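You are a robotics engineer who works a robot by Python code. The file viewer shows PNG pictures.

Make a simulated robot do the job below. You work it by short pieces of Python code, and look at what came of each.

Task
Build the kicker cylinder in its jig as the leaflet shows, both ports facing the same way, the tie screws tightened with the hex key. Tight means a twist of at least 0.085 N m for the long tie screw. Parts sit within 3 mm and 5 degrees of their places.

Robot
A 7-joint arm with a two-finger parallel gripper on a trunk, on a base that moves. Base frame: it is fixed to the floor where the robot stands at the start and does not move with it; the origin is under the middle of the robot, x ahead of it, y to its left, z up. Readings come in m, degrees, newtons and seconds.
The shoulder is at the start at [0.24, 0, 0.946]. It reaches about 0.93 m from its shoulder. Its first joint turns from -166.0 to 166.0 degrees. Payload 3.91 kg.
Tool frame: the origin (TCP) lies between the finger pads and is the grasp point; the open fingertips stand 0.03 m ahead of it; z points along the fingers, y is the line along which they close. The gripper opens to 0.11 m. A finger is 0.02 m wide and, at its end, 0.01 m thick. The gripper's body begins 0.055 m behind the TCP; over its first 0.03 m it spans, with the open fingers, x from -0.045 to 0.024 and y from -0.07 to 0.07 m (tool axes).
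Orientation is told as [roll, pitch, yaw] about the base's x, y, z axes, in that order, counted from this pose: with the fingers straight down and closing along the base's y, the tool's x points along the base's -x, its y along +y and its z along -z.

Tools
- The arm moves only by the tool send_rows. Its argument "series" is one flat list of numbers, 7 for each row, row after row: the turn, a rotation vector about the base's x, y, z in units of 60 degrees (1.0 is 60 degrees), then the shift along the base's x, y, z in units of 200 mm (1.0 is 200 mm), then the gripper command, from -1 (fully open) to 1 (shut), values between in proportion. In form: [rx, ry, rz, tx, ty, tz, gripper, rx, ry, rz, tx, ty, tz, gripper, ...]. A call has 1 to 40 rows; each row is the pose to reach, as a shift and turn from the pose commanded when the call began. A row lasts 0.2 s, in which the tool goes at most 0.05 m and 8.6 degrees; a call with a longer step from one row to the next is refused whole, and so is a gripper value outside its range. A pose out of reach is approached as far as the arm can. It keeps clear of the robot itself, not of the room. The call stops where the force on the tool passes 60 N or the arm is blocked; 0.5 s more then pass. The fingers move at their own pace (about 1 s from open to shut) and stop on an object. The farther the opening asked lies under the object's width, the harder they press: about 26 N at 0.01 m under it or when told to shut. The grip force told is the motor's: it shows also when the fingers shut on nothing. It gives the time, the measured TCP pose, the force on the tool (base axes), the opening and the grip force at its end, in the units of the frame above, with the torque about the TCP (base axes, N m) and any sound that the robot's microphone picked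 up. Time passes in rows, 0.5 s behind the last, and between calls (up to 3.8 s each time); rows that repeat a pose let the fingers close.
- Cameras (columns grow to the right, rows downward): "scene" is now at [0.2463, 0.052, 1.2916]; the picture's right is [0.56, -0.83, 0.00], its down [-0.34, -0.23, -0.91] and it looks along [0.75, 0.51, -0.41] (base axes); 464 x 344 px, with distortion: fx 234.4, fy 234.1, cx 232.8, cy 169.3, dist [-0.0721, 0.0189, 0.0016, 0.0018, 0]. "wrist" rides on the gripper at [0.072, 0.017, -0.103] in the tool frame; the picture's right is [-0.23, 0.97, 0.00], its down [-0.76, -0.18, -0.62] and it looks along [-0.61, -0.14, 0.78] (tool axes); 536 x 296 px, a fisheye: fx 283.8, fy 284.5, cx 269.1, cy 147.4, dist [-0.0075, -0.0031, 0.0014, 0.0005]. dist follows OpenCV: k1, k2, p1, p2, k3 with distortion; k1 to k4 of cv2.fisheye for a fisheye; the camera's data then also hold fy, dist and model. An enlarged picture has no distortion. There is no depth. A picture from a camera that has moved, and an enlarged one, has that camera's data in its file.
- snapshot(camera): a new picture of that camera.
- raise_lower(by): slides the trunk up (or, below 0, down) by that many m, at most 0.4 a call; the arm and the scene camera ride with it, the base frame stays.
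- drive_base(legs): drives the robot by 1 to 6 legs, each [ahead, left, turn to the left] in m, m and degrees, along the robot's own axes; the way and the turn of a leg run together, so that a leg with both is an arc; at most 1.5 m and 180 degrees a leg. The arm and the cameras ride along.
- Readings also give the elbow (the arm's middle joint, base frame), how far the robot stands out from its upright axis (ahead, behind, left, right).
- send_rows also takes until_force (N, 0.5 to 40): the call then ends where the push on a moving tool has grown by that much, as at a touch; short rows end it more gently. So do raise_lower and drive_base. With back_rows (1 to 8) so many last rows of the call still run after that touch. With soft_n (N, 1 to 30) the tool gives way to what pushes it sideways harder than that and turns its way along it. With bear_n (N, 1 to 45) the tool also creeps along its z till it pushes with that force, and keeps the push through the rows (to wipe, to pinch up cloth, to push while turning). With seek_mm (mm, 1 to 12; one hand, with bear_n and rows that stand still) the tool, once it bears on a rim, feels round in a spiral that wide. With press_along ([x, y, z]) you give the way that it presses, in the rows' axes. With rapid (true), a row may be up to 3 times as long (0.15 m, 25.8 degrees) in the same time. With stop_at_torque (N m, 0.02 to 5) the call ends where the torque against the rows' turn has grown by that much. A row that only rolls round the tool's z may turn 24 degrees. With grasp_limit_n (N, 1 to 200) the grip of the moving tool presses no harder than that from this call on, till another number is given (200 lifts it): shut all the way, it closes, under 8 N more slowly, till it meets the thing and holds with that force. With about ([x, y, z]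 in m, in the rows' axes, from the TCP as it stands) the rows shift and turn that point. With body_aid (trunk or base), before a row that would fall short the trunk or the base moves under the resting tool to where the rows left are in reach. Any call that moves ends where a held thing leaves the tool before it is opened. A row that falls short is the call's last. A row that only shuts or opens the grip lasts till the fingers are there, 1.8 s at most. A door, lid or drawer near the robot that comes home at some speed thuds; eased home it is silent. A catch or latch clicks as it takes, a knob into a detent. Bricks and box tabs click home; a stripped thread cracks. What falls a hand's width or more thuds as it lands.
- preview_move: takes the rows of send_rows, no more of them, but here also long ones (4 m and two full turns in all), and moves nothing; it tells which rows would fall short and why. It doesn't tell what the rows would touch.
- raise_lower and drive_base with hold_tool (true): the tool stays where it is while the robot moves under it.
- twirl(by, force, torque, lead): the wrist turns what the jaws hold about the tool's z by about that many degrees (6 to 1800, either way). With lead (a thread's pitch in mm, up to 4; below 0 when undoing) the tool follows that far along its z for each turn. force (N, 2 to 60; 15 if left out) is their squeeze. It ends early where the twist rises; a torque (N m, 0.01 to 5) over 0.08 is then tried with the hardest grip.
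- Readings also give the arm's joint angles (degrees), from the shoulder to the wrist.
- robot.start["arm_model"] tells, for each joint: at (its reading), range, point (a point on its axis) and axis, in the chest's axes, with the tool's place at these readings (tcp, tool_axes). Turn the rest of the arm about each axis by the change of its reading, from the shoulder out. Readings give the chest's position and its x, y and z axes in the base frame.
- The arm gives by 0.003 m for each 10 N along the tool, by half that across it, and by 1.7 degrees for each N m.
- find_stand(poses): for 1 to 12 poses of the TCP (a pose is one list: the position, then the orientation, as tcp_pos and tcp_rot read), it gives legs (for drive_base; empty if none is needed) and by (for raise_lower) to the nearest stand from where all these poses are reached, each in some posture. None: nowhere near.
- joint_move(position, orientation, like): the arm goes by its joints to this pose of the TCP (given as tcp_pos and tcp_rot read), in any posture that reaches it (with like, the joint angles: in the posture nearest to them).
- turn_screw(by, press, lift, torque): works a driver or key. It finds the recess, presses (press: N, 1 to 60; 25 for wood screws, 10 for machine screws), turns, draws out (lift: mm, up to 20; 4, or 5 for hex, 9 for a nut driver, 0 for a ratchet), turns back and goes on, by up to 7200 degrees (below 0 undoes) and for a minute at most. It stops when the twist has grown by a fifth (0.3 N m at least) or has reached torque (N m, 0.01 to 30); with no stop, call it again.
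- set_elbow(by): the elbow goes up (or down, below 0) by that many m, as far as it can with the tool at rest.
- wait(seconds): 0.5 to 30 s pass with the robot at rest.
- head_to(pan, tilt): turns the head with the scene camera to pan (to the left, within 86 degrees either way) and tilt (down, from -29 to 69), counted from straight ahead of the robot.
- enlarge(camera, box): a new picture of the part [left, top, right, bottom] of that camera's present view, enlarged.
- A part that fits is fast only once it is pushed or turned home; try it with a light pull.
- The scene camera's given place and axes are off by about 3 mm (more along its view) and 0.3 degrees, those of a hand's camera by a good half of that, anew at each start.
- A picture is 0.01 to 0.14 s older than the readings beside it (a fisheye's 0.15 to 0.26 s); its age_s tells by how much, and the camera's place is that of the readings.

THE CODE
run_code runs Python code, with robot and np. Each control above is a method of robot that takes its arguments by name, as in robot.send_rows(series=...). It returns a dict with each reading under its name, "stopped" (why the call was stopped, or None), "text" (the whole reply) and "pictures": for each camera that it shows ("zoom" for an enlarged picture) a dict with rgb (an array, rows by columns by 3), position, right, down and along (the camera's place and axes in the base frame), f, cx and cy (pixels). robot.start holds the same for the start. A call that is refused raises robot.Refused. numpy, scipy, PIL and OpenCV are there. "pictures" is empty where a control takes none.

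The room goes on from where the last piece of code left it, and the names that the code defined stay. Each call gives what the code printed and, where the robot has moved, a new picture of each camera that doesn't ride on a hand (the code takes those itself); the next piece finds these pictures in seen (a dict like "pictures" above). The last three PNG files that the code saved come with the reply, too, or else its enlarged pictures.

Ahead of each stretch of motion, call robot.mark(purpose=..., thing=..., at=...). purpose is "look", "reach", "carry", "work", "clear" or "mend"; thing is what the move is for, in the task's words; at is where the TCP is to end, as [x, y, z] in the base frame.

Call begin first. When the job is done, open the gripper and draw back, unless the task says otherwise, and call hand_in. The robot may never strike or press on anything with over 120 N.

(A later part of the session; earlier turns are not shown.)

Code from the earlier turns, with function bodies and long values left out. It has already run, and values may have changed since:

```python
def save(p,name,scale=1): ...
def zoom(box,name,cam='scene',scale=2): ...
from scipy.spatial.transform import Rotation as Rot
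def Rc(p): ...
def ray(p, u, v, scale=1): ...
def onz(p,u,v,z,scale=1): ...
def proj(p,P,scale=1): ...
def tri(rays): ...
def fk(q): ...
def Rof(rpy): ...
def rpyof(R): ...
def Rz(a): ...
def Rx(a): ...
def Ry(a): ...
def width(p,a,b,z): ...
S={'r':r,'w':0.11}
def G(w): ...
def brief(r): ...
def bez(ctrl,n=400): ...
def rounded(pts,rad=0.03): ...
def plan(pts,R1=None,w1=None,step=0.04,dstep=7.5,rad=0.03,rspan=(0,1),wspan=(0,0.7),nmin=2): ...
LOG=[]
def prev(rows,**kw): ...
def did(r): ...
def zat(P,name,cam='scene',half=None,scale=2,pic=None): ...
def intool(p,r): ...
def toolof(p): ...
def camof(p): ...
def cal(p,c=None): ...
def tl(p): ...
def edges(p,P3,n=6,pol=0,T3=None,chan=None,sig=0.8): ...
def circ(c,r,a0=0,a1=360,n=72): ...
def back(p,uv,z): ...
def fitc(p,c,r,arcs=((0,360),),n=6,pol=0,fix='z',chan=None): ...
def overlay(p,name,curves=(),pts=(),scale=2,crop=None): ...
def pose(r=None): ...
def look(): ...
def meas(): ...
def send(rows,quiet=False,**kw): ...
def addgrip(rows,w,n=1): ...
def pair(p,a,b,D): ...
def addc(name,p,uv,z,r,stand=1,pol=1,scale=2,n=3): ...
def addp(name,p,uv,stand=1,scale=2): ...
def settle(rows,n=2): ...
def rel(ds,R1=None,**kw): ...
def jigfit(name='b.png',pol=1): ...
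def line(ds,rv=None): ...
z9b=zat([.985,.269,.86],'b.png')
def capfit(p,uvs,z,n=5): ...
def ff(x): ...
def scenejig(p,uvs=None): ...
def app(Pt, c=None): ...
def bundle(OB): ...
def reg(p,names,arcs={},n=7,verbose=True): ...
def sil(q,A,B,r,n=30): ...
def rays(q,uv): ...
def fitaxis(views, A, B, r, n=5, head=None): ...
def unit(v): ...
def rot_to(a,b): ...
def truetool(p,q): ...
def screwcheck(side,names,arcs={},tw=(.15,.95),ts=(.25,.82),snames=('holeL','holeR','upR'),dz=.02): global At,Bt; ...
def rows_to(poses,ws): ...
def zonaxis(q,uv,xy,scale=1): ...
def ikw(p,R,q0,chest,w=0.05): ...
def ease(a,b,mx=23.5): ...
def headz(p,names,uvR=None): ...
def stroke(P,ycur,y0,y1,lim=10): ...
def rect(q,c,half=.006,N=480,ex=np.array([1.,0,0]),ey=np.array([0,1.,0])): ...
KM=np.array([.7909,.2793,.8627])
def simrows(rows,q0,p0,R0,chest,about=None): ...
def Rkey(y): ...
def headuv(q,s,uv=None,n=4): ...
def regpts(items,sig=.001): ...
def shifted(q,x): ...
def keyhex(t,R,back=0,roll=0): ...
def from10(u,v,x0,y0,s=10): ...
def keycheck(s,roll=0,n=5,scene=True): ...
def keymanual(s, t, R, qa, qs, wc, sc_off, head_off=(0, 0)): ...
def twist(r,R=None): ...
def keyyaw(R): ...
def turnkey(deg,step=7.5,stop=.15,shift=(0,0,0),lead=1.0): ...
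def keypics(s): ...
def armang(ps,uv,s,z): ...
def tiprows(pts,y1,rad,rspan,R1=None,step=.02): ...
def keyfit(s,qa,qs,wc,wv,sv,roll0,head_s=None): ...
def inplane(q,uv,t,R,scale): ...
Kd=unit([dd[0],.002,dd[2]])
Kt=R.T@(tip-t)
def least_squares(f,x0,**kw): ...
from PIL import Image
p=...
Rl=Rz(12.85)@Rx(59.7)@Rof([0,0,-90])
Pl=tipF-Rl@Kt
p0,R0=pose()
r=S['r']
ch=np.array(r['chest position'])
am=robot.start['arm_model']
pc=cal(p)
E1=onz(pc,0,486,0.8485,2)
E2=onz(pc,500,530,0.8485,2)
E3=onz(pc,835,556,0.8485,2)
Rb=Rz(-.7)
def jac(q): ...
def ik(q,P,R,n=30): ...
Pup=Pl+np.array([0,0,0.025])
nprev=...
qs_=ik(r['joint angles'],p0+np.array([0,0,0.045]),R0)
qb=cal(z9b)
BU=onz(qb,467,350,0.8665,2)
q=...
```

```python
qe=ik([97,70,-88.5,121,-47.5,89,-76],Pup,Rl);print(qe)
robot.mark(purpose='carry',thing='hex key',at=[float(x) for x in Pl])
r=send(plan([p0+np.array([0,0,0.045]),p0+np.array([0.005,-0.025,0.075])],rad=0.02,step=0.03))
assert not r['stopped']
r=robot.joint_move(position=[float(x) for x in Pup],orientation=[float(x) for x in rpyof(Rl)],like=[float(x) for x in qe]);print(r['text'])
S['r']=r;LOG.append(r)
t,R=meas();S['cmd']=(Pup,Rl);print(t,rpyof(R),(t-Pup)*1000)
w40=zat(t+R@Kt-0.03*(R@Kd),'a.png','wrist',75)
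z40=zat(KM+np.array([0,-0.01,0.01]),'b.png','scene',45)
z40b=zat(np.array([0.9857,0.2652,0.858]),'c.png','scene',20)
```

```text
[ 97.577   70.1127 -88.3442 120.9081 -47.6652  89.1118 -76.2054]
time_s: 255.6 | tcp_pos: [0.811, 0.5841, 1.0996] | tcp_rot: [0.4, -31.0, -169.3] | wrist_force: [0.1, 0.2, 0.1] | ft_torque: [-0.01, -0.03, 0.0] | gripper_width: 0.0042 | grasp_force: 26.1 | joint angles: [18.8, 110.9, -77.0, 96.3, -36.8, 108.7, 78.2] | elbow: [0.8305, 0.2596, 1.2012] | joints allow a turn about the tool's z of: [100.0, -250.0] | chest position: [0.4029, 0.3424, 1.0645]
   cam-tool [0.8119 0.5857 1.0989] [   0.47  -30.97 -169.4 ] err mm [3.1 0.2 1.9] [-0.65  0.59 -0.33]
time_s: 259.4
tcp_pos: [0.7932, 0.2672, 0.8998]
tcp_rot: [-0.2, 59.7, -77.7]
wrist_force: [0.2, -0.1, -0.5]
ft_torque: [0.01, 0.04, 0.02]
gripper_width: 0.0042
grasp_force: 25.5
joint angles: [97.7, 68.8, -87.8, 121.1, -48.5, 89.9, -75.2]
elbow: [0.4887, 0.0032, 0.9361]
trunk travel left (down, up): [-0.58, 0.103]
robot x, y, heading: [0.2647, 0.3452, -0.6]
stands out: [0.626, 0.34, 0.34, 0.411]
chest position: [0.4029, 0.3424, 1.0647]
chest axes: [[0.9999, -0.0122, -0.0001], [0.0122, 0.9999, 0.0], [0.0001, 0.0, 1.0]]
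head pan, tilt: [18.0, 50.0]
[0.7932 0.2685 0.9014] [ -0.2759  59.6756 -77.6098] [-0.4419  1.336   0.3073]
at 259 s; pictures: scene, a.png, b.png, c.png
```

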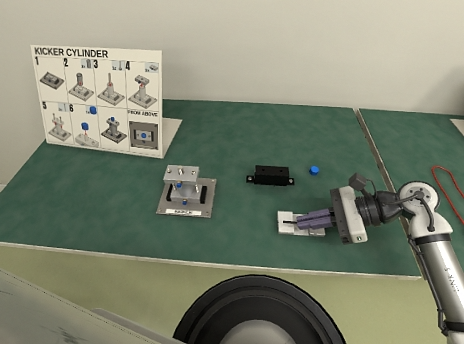

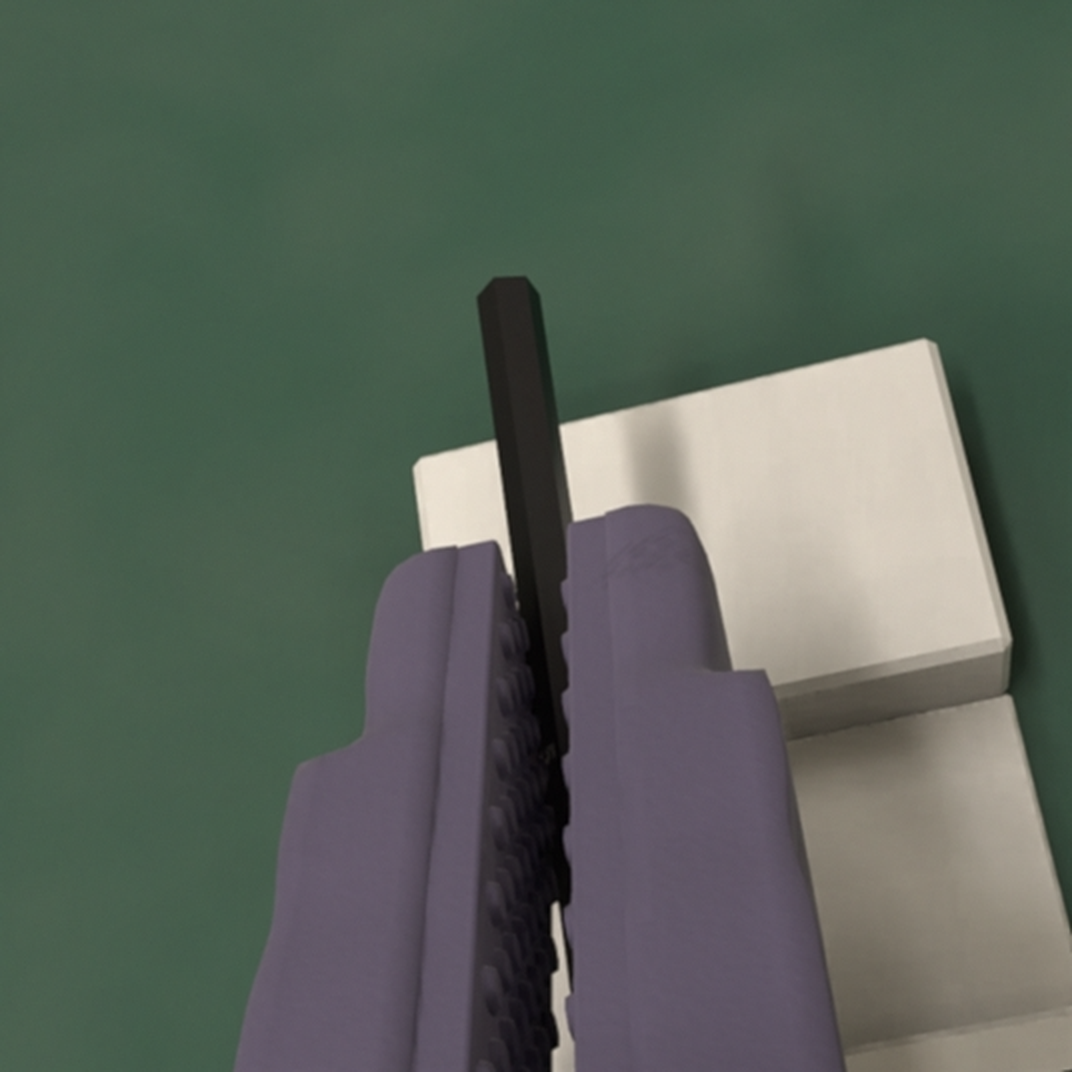

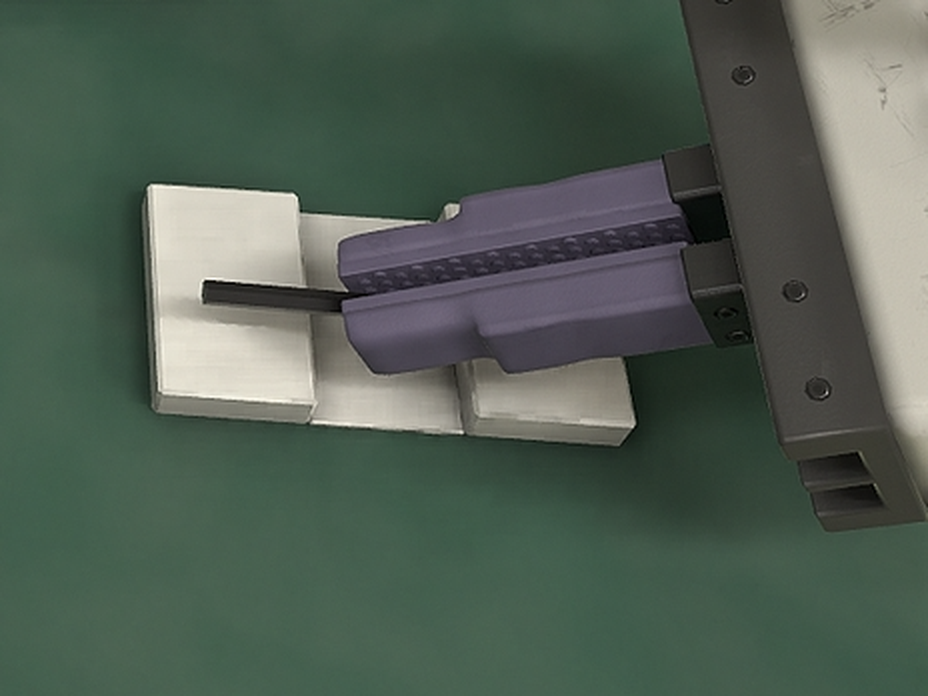

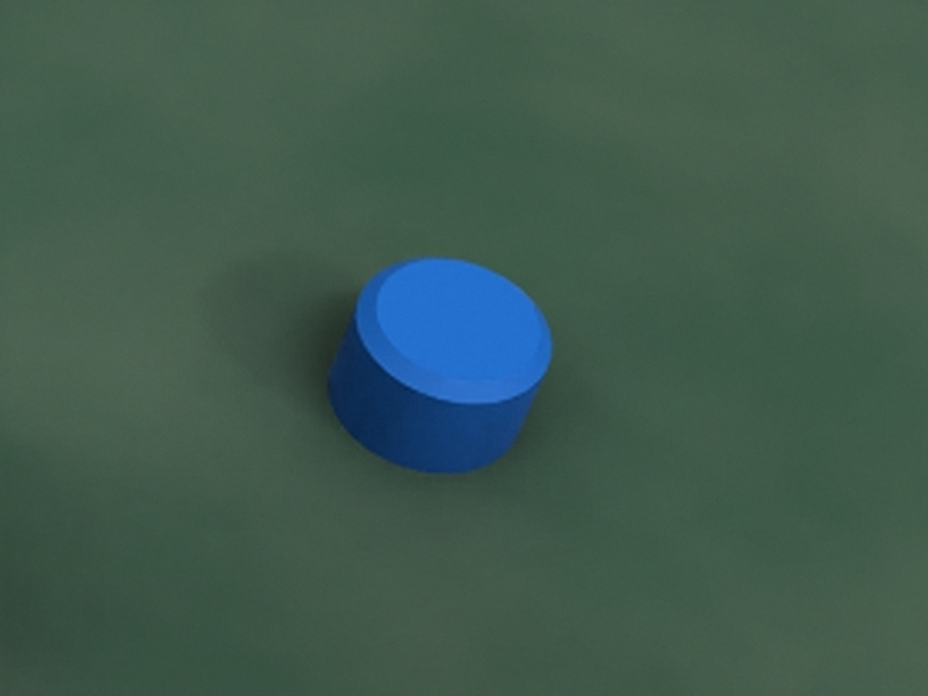

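```python
qb=cal(z40b)
cb,rb,e,uv=fitc(qb,[0.9857,0.2652,0.8485],0.012,arcs=((95,245),),n=8,chan=1)
print('bottom',cb,rb,e)
for h in (0.015,0.016,0.017):
    ct,rt,e,uv2=fitc(qb,onz(qb,456,319,0.8485+h,2),0.010,n=4,chan=2);print(h,ct,rt,e)
overlay(qb,'c.png',[circ(cb,rb),circ(ct,rt)],[uv,uv2])
r=send(line([[0,-0.2,-5],[0,-0.5,-10],[0,-0.8,-15],[0,-1,-19],[0,-1,-22],[0,-1,-23.5],[0,-1,-24.5],[0,-1,-25.3],[0,-1,-26.1],[0,-1,-26.9]]),until_force=2.5)
print(r['stopped'])
t,R=meas();print('tip',t+R@Kt)
w41=zat(t+R@Kt-0.03*(R@Kd),'a.png','wrist',75)
z41=zat(KM+np.array([0,-0.01,0.01]),'b.png','scene',45)
```

```text
bottom [0.986  0.2654 0.8485] 0.012083150727148157 0.01697805150197712
0.015 [0.9869 0.2649 0.8635] 0.010265869009040704 0.10607371318464842
0.016 [0.986  0.2651 0.8645] 0.010245854886010812 0.10585567602758306
0.017 [0.9851 0.2653 0.8655] 0.010225840582735818 0.10563803462851004
time_s: 261.4 | tcp_pos: [0.7931, 0.2662, 0.8788] | tcp_rot: [-0.3, 59.6, -77.6] | wrist_force: [0.6, 0.3, 0.0] | ft_torque: [0.01, -0.04, 0.01] | gripper_width: 0.0045 | grasp_force: 25.6 | joint angles: [98.4, 67.3, -90.2, 120.5, -51.0, 89.9, -76.9] | elbow: [0.4821, 0.0081, 0.9264] | joints allow a turn about the tool's z of: [180.0, -110.0] | chest position: [0.4028, 0.3424, 1.0646] | stopped in row 7: the force on the tool changed by as much as was asked; the commanded pose now lies on the row's line, as far along as the tool got
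   cam-tool [0.7927 0.267  0.8793] [ -0.33  59.57 -77.68] err mm [0. 0. 0.] [0. 0. 0.]
stopped in row 7: the force on the tool changed by as much as was asked; the commanded pose now lies on the row's line, as far along as the tool got
tip [0.7793 0.3257 0.8661]
at 261 s; pictures: scene, c.png, a.png, b.png
```

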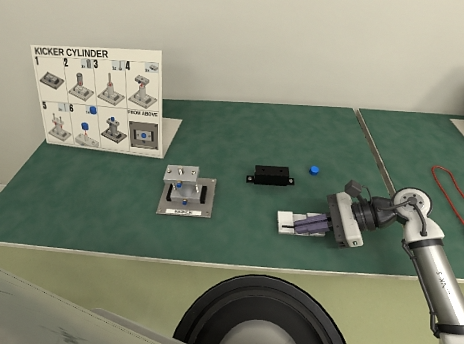

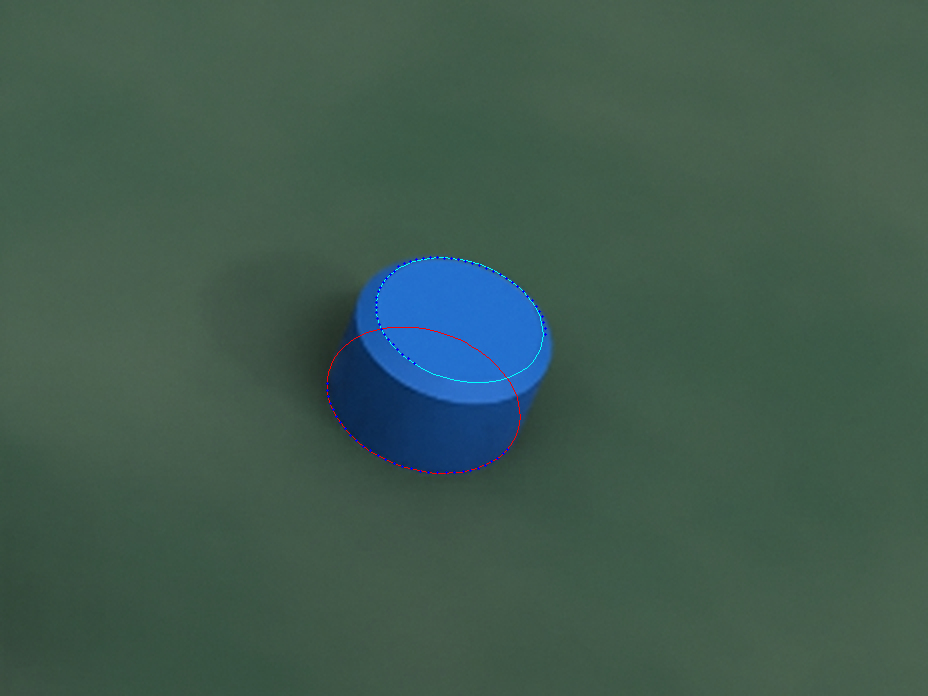

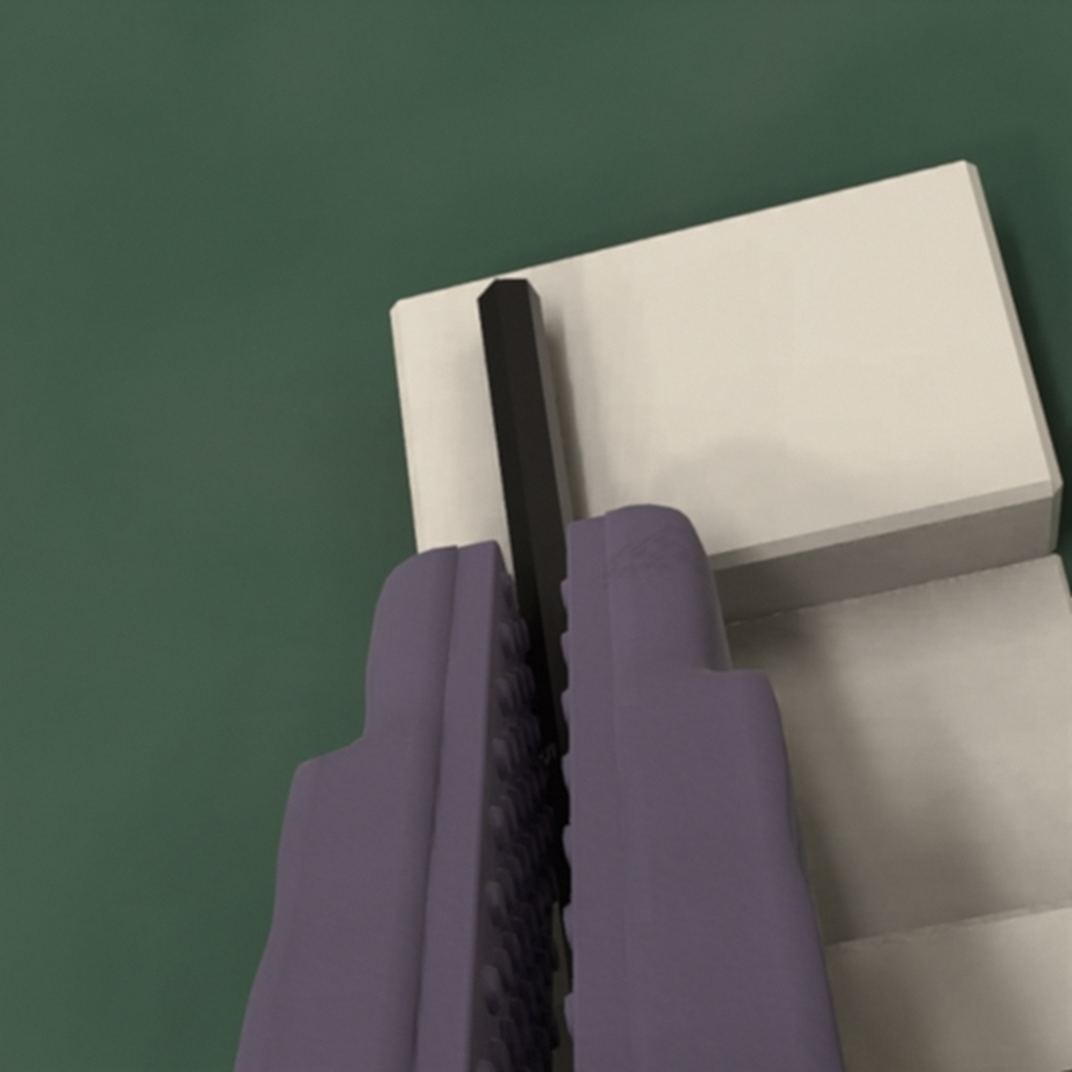

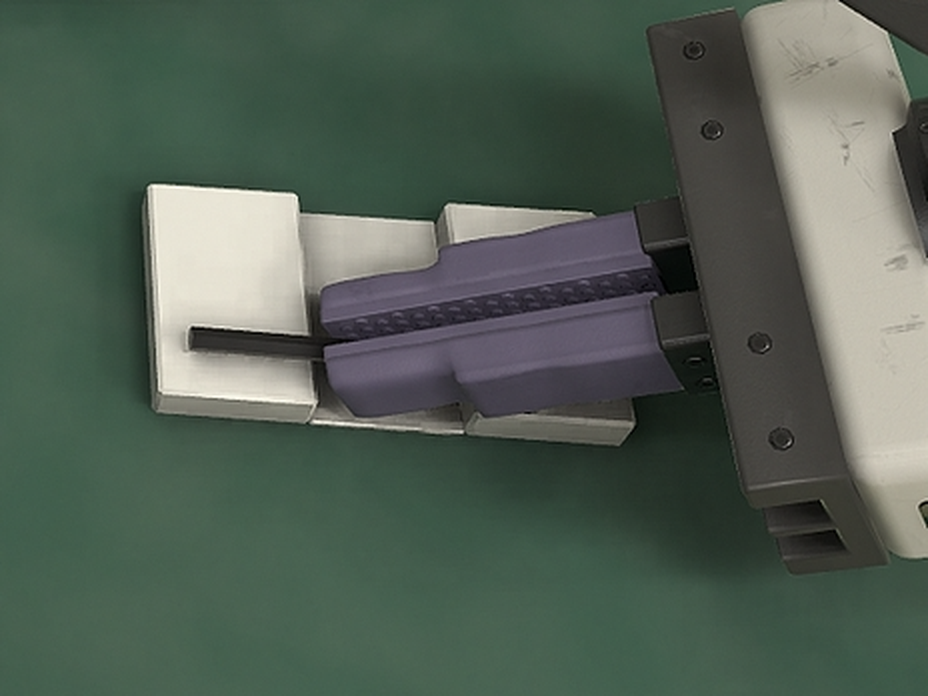

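```python
BU=np.array([0.9860,0.2653,0.8485])
robot.mark(purpose='clear',thing='hex key',at=[float(x) for x in Pl+[0,0,0.04]])
S['w']=0.022
r=send(line([[0,0,-1.2],[0,0,-1.5]]))
print(r['text'][-200:])
z42=zat(KM+np.array([0,-0.01,0.01]),'c.png','scene',45)
assert r['gripper_width']>0.015
PB=BU+[0,0,0.033]
RB=Rof([0,0,-77])
p0,R0=pose()
rows=settle(plan([p0+[0,0,0.055],PB+[0,0,0.065],PB+[0,0,0.022]],RB,w1=0.040,rspan=(0.12,0.85),wspan=(0.15,0.7),step=0.035))
o=simrows(rows,r['joint angles'],p0,R0,ch)
print(min(x[1][2] for x in o),o[-1][0].round())
robot.mark(purpose='reach',thing='bumper',at=[float(x) for x in PB])
r=send(rows)
w43=zat(BU+[0,0,0.016],'a.png','wrist',60)
z43=zat(KM+np.array([0,-0.0,0.0]),'b.png','scene',40)
```

```text
time_s: 262.2 | tcp_pos: [0.793, 0.2657, 0.879] | tcp_rot: [-0.3, 59.6, -77.6] | wrist_force: [0.5, -0.4, 1.1] | ft_torque: [0.0, 0.06, 0.01] | gripper_width: 0.0223 | grasp_force: 0.0 | joint angles: [98.5, 67.3, -90.4, 120.4, -51.1, 89.9, -77.0] | elbow: [0.4836, 0.0095, 0.9257] | joints allow a turn about the tool's z of: [180.0, -110.0] | chest position: [0.4028, 0.3424, 1.0647]
   cam-tool [0.7928 0.2677 0.8784] [ -0.45  59.52 -77.76] err mm [0.1 0.7 0.6] [-0.05  0.05  0.02]
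 0.3452, -0.6]
stands out: [0.624, 0.34, 0.34, 0.407]
chest position: [0.4028, 0.3424, 1.0647]
chest axes: [[0.9999, -0.0122, 0.0], [0.0122, 0.9999, 0.0], [0.0, 0.0, 1.0]]
head pan, tilt: [18.0, 50.0]
0.9273406345327178 [ 61.  99. -90. 106. -82.  87. -60.]
time_s: 265.5 | tcp_pos: [0.9875, 0.264, 0.903] | tcp_rot: [-0.2, 0.3, -76.8] | wrist_force: [-0.5, 0.1, 0.5] | mean force: [0.07, -0.26, -0.42] | ft_torque: [-0.01, 0.01, 0.02] | gripper_width: 0.0393 | grasp_force: 0.1 | joint angles: [61.2, 98.1, -89.8, 105.2, -81.8, 88.2, -60.1] | elbow: [0.703, 0.0461, 1.1169] | joints allow a turn about the tool's z of: [240.0, -110.0] | chest position: [0.4028, 0.3424, 1.0647]
   cam-tool [0.9866 0.2661 0.9027] [ -0.28   0.23 -76.8 ] err mm [ 0.6  0.8 -0.8] [0.16 0.33 0.2 ]
at 266 s; pictures: scene, c.png, a.png, b.png
```

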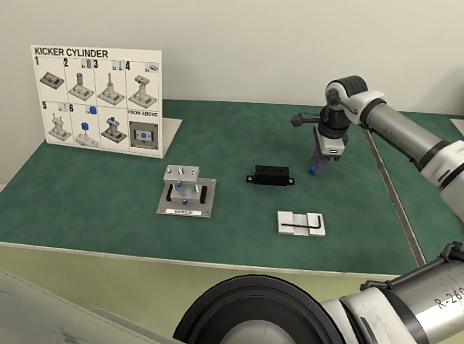

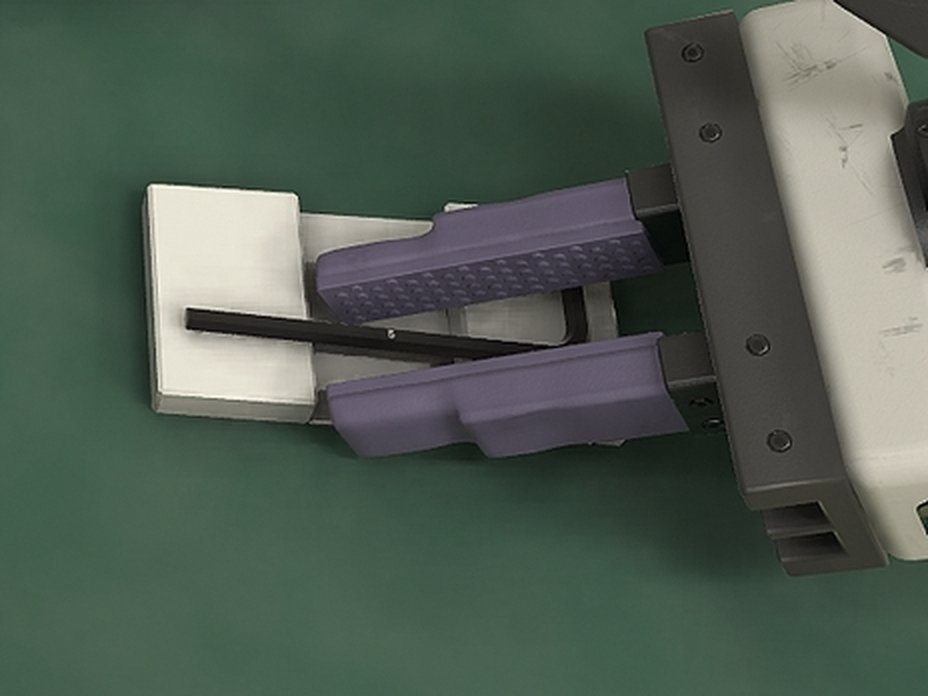

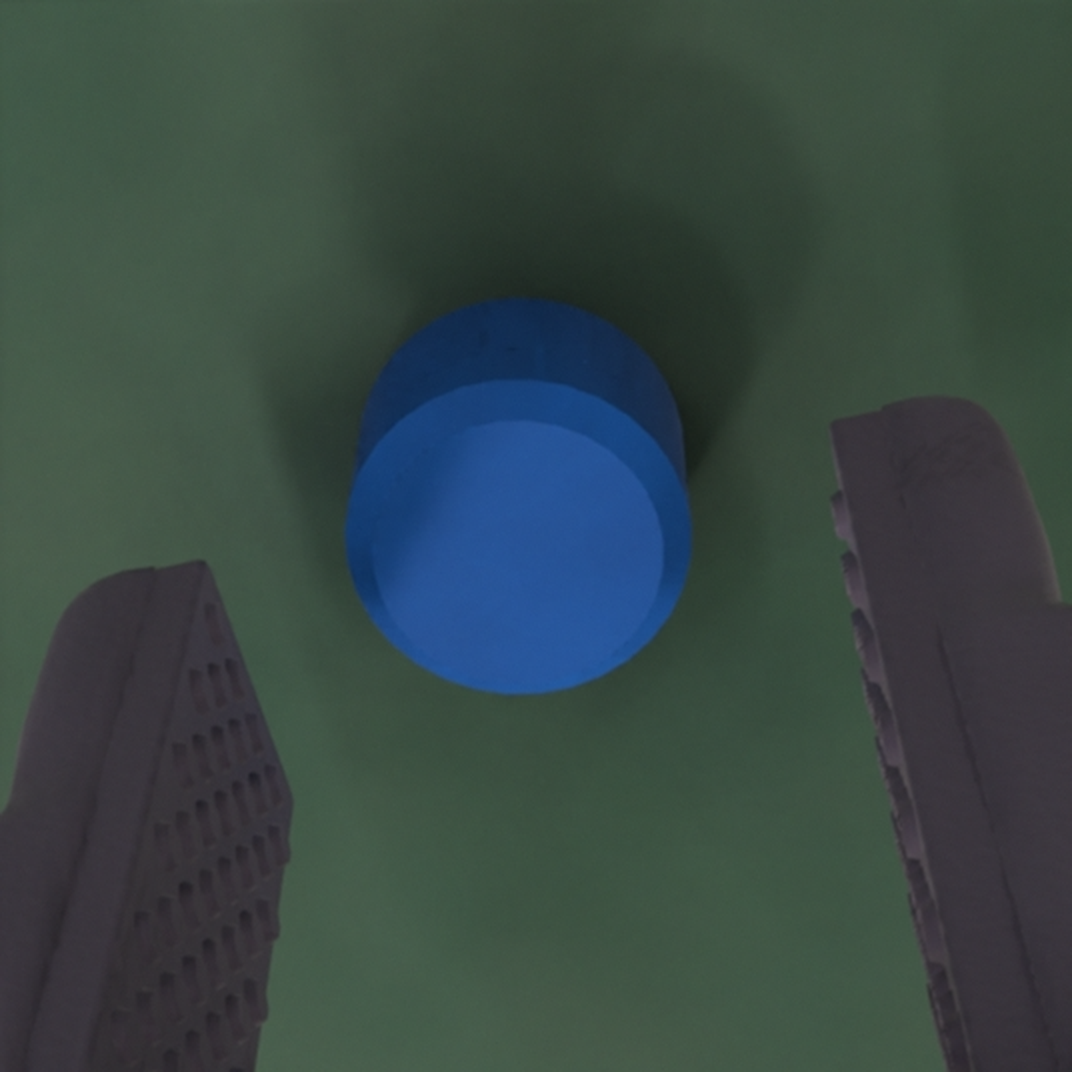

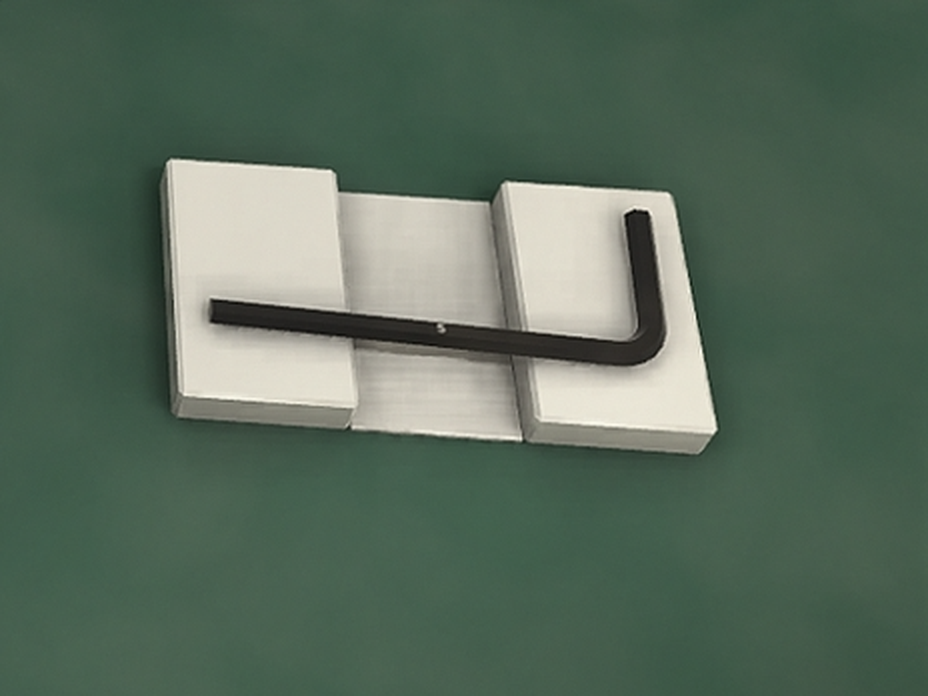

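```python
qw=cal(w43);t,R=meas()
def blue(q):
    q=dict(q);a=q['rgb'].astype(float);b=np.clip((a[...,2]-a[...,0])*1.5+30,0,255).astype(np.uint8);q['rgb']=np.dstack([b]*3);return q
cb,rb,e,uv=fitc(blue(qw),BU,0.012,arcs=((15,165),),n=8);print(cb,rb,e)
cm,rm,e,uv1=fitc(blue(qw),BU+[0,0,0.014],0.012,arcs=((-30,210),),n=6);print(cm,rm,e)
ct,rt,e,uv2=fitc(qw,cm+[0,0,0.002],0.010,arcs=((-120,110),),n=3,chan=2);print(ct,rt,e)
overlay(qw,'a.png',[circ(cb,rb),circ(cm,rm),circ(ct,rt)],[uv,uv1,uv2])
print('in tool',R.T@(cm-t)*1000)
zl6=robot.enlarge(camera='scene',box=[64,98,134,152])['pictures']['zoom']
im=Image.fromarray(zl6['rgb']);im.resize((im.width*2,im.height*2),Image.LANCZOS).save('b.png')
z43j=zat(np.array([0.798,0.5795,0.95]),'c.png','scene',24)
```

```text
[0.9845 0.267  0.8485] 0.011805497698675194 0.018571641412940335
[0.9858 0.2647 0.8625] 0.011934459115531473 0.107711074810838
[0.986  0.265  0.8645] 0.009825121577087913 0.13468104229561428
in tool [-1.3127 -0.8289 40.1941]
at 266 s; pictures: a.png, b.png, c.png
```

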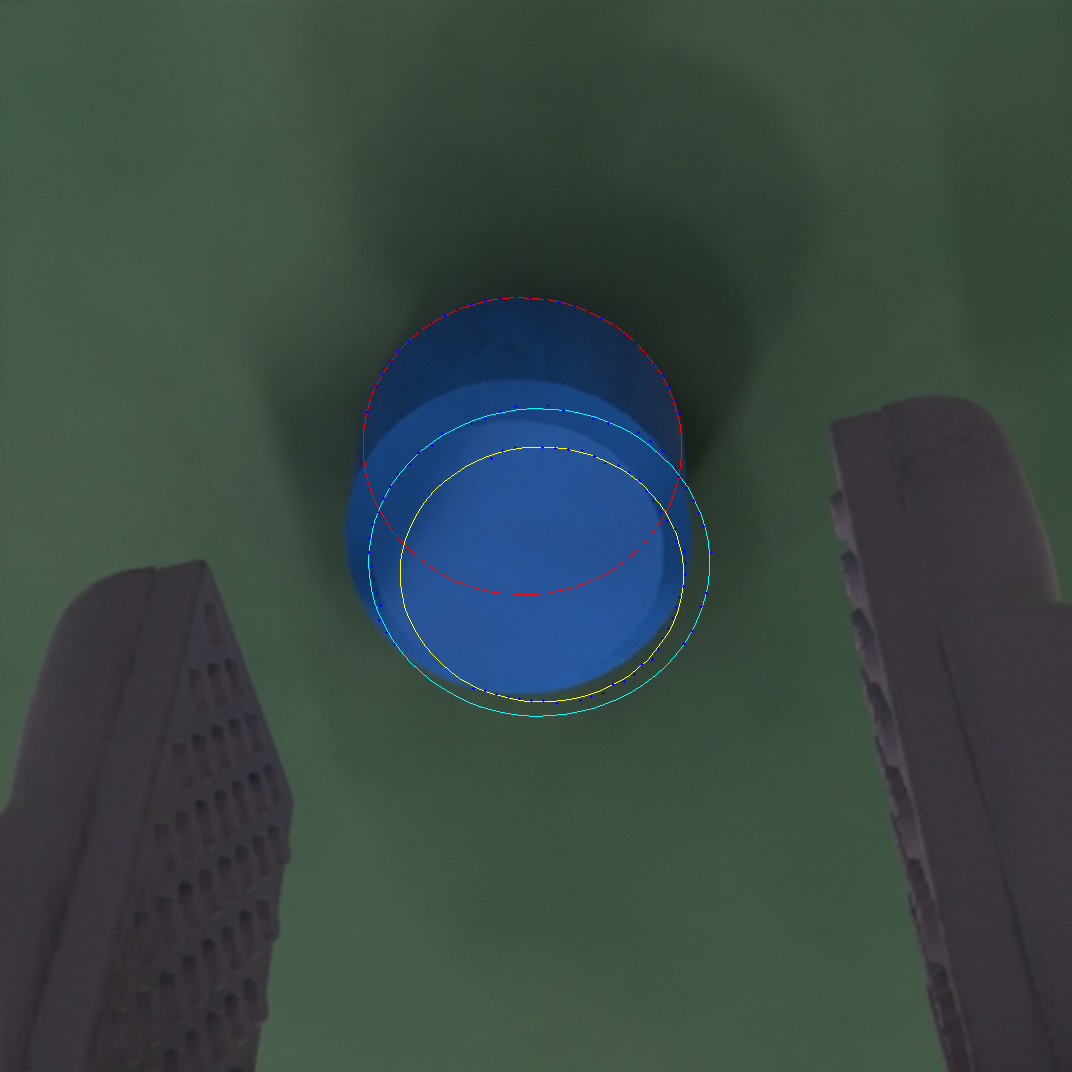

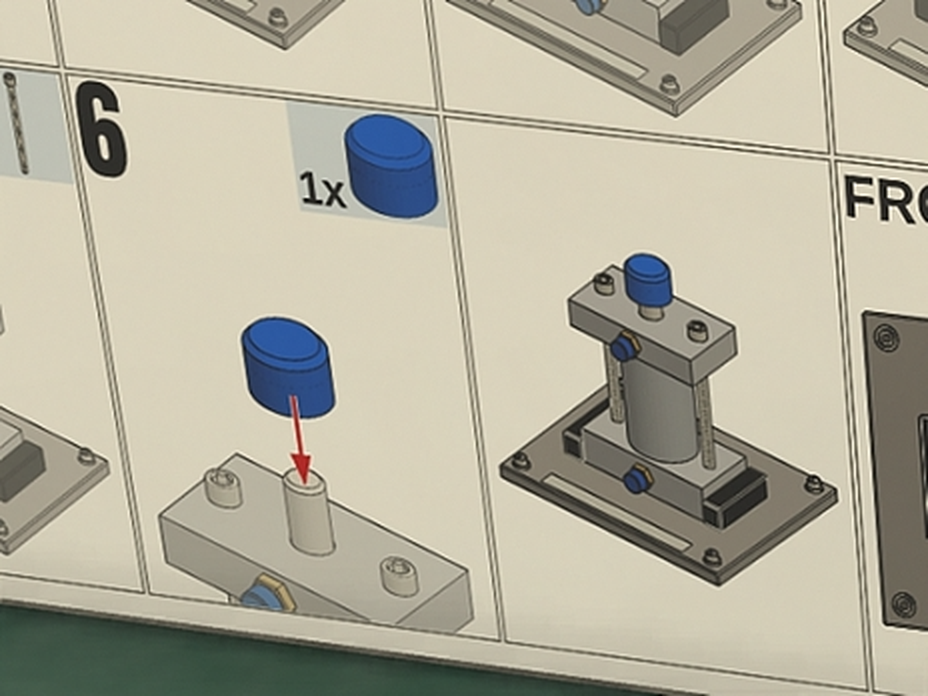

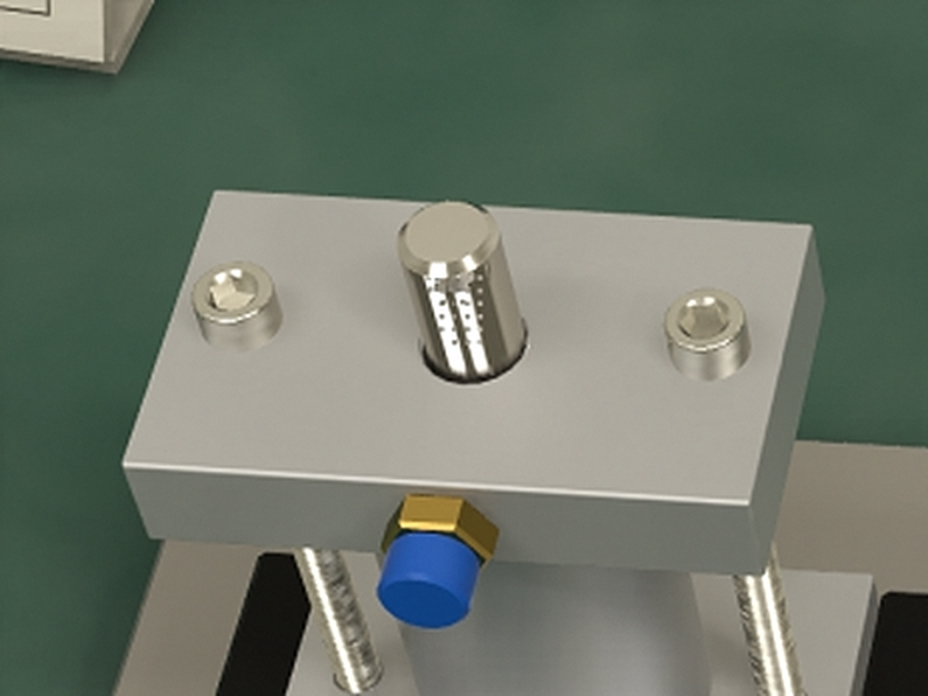

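```python
def fitb(q,c0,arcb=((15,165),),arcm=((-30,210),),arct=((0,360),),name='a.png',n=8):
    cb,rb,eb,uv=fitc(blue(q),c0,0.0119,arcs=arcb,n=n)
    cm,rm,em,uv1=fitc(q,cb+[0,0,0.014],0.0119,arcs=arcm,n=4)
    ct,rt,et,uv2=fitc(q,cm+[0,0,0.002],0.0099,arcs=arct,n=3)
    overlay(q,name,[circ(cb,rb),circ(cm,rm),circ(ct,rt)],[uv,uv1,uv2])
    print('bot',cb*1000,rb*1000,eb);print('mid',cm*1000,rm*1000,em);print('top',ct*1000,rt*1000,et)
    return cb,cm,ct,rb,rm,rt
o_=fitb(qw,np.array([0.9845,0.267,0.8485]))
print('in tool',R.T@(o_[1]-t)*1000,R.T@(o_[2]-t)*1000)
z43b=zat(BU+[0,0,0.025],'b.png','scene',20)
qs_=cal(z43b)
w_=0.0393/2
cur=[np.array([t+R@np.array([x,s*(w_+y),z]) for x,y,z in [(-.01,0,0),(-.01,0,.03),(.01,0,.03),(.01,0,0)]]) for s in(1,-1)]
overlay(qs_,'b.png',cur+[circ(BU,0.012)])
```

```text
bot [984.3448 266.7439 848.5   ] 12.03236474788991 0.009286120961158467
mid [984.3454 266.6997 862.5   ] 12.045895648426606 0.01686129720727611
top [984.3295 266.7094 864.5   ] 10.021296403725318 0.016154372994014142
in tool [ 0.9643 -1.8071 40.2082] [ 0.9855 -1.8302 38.2083]
at 266 s; pictures: a.png, b.png
```

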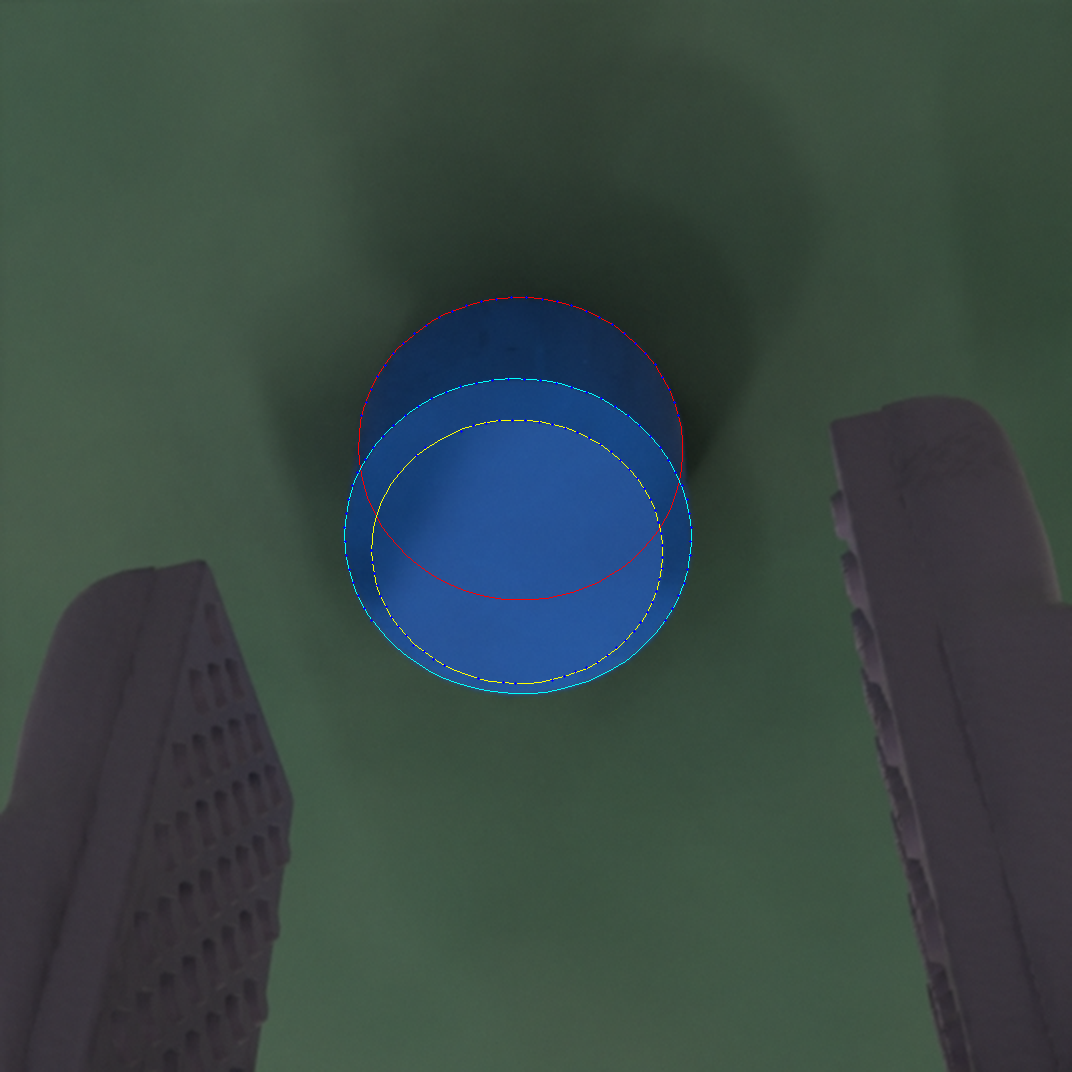

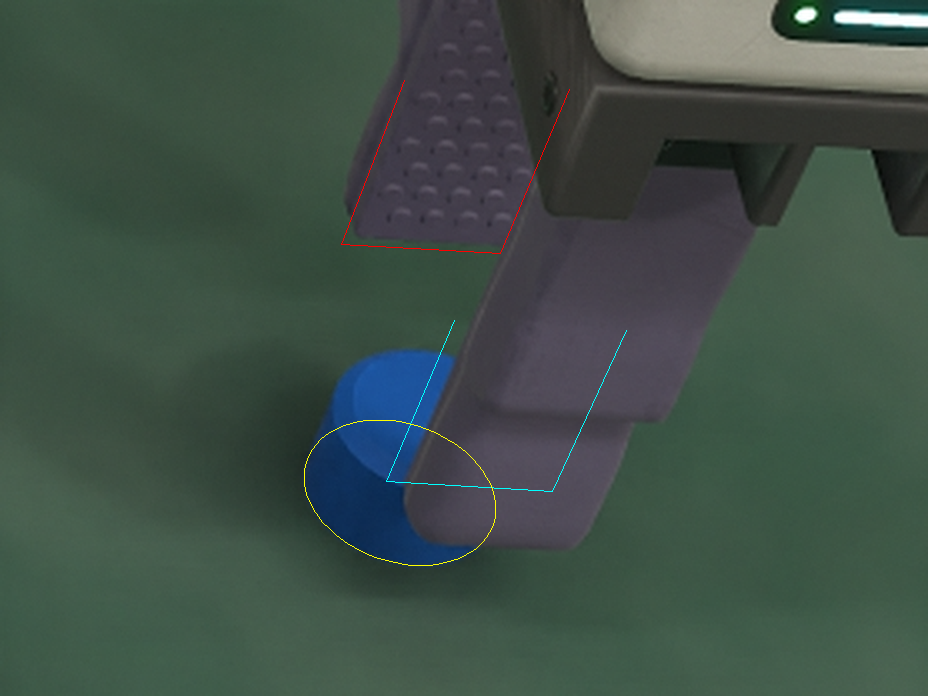

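```python
p0,R0=pose()
d=np.r_[(o_[1]-t)[:2],0.8812-t[2]]
rows=plan([p0+d*[1,1,0.6],p0+d],RB@R.T@R0,w1=0.034,step=0.012,rad=0.005,nmin=4)
rows=addgrip(settle(rows,1),0.0)
r=send(rows)
t,R=meas()
w44=zat(BU+[0,0,0.016],'a.png','wrist',60)
qw=cal(w44)
o_=fitb(qw,np.array([0.9845,0.267,0.8485]),arcb=((45,160),),arcm=((45,160),),arct=((30,330),),name='b.png')
print('in tool',R.T@(o_[0]-t)*1000,R.T@(o_[1]-t)*1000,R.T@(o_[2]-t)*1000)
```

```text
time_s: 267.3 | tcp_pos: [0.9862, 0.2652, 0.8813] | tcp_rot: [0.1, -0.3, -76.9] | wrist_force: [-0.5, 0.9, -0.1] | mean force: [-0.32, 0.09, 0.03] | ft_torque: [-0.01, -0.01, 0.0] | gripper_width: 0.0229 | grasp_force: 26.3 | joint angles: [61.3, 96.8, -91.9, 106.3, -84.2, 86.4, -59.2] | elbow: [0.7032, 0.0422, 1.1087] | joints allow a turn about the tool's z of: [240.0, -110.0] | chest position: [0.4029, 0.3424, 1.0647]
   cam-tool [0.9851 0.2657 0.8822] [  0.04  -0.24 -76.9 ] err mm [ 1.3 -0.3  0.2] [-0.07  0.23  0.3 ]
bot [985.0897 265.3361 848.5   ] 12.139940855541541 0.008881504992288083
mid [985.0499 265.1878 862.5   ] 12.149941849998607 0.014296763575567806
top [985.0357 265.197  864.5   ] 10.083289983140144 0.017645741617708377
in tool [-0.1752 -0.1075 33.6968] [-0.3702 -0.1693 19.6974] [-0.3665 -0.1795 17.6974]
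at 267 s; pictures: scene, a.png, b.png
```

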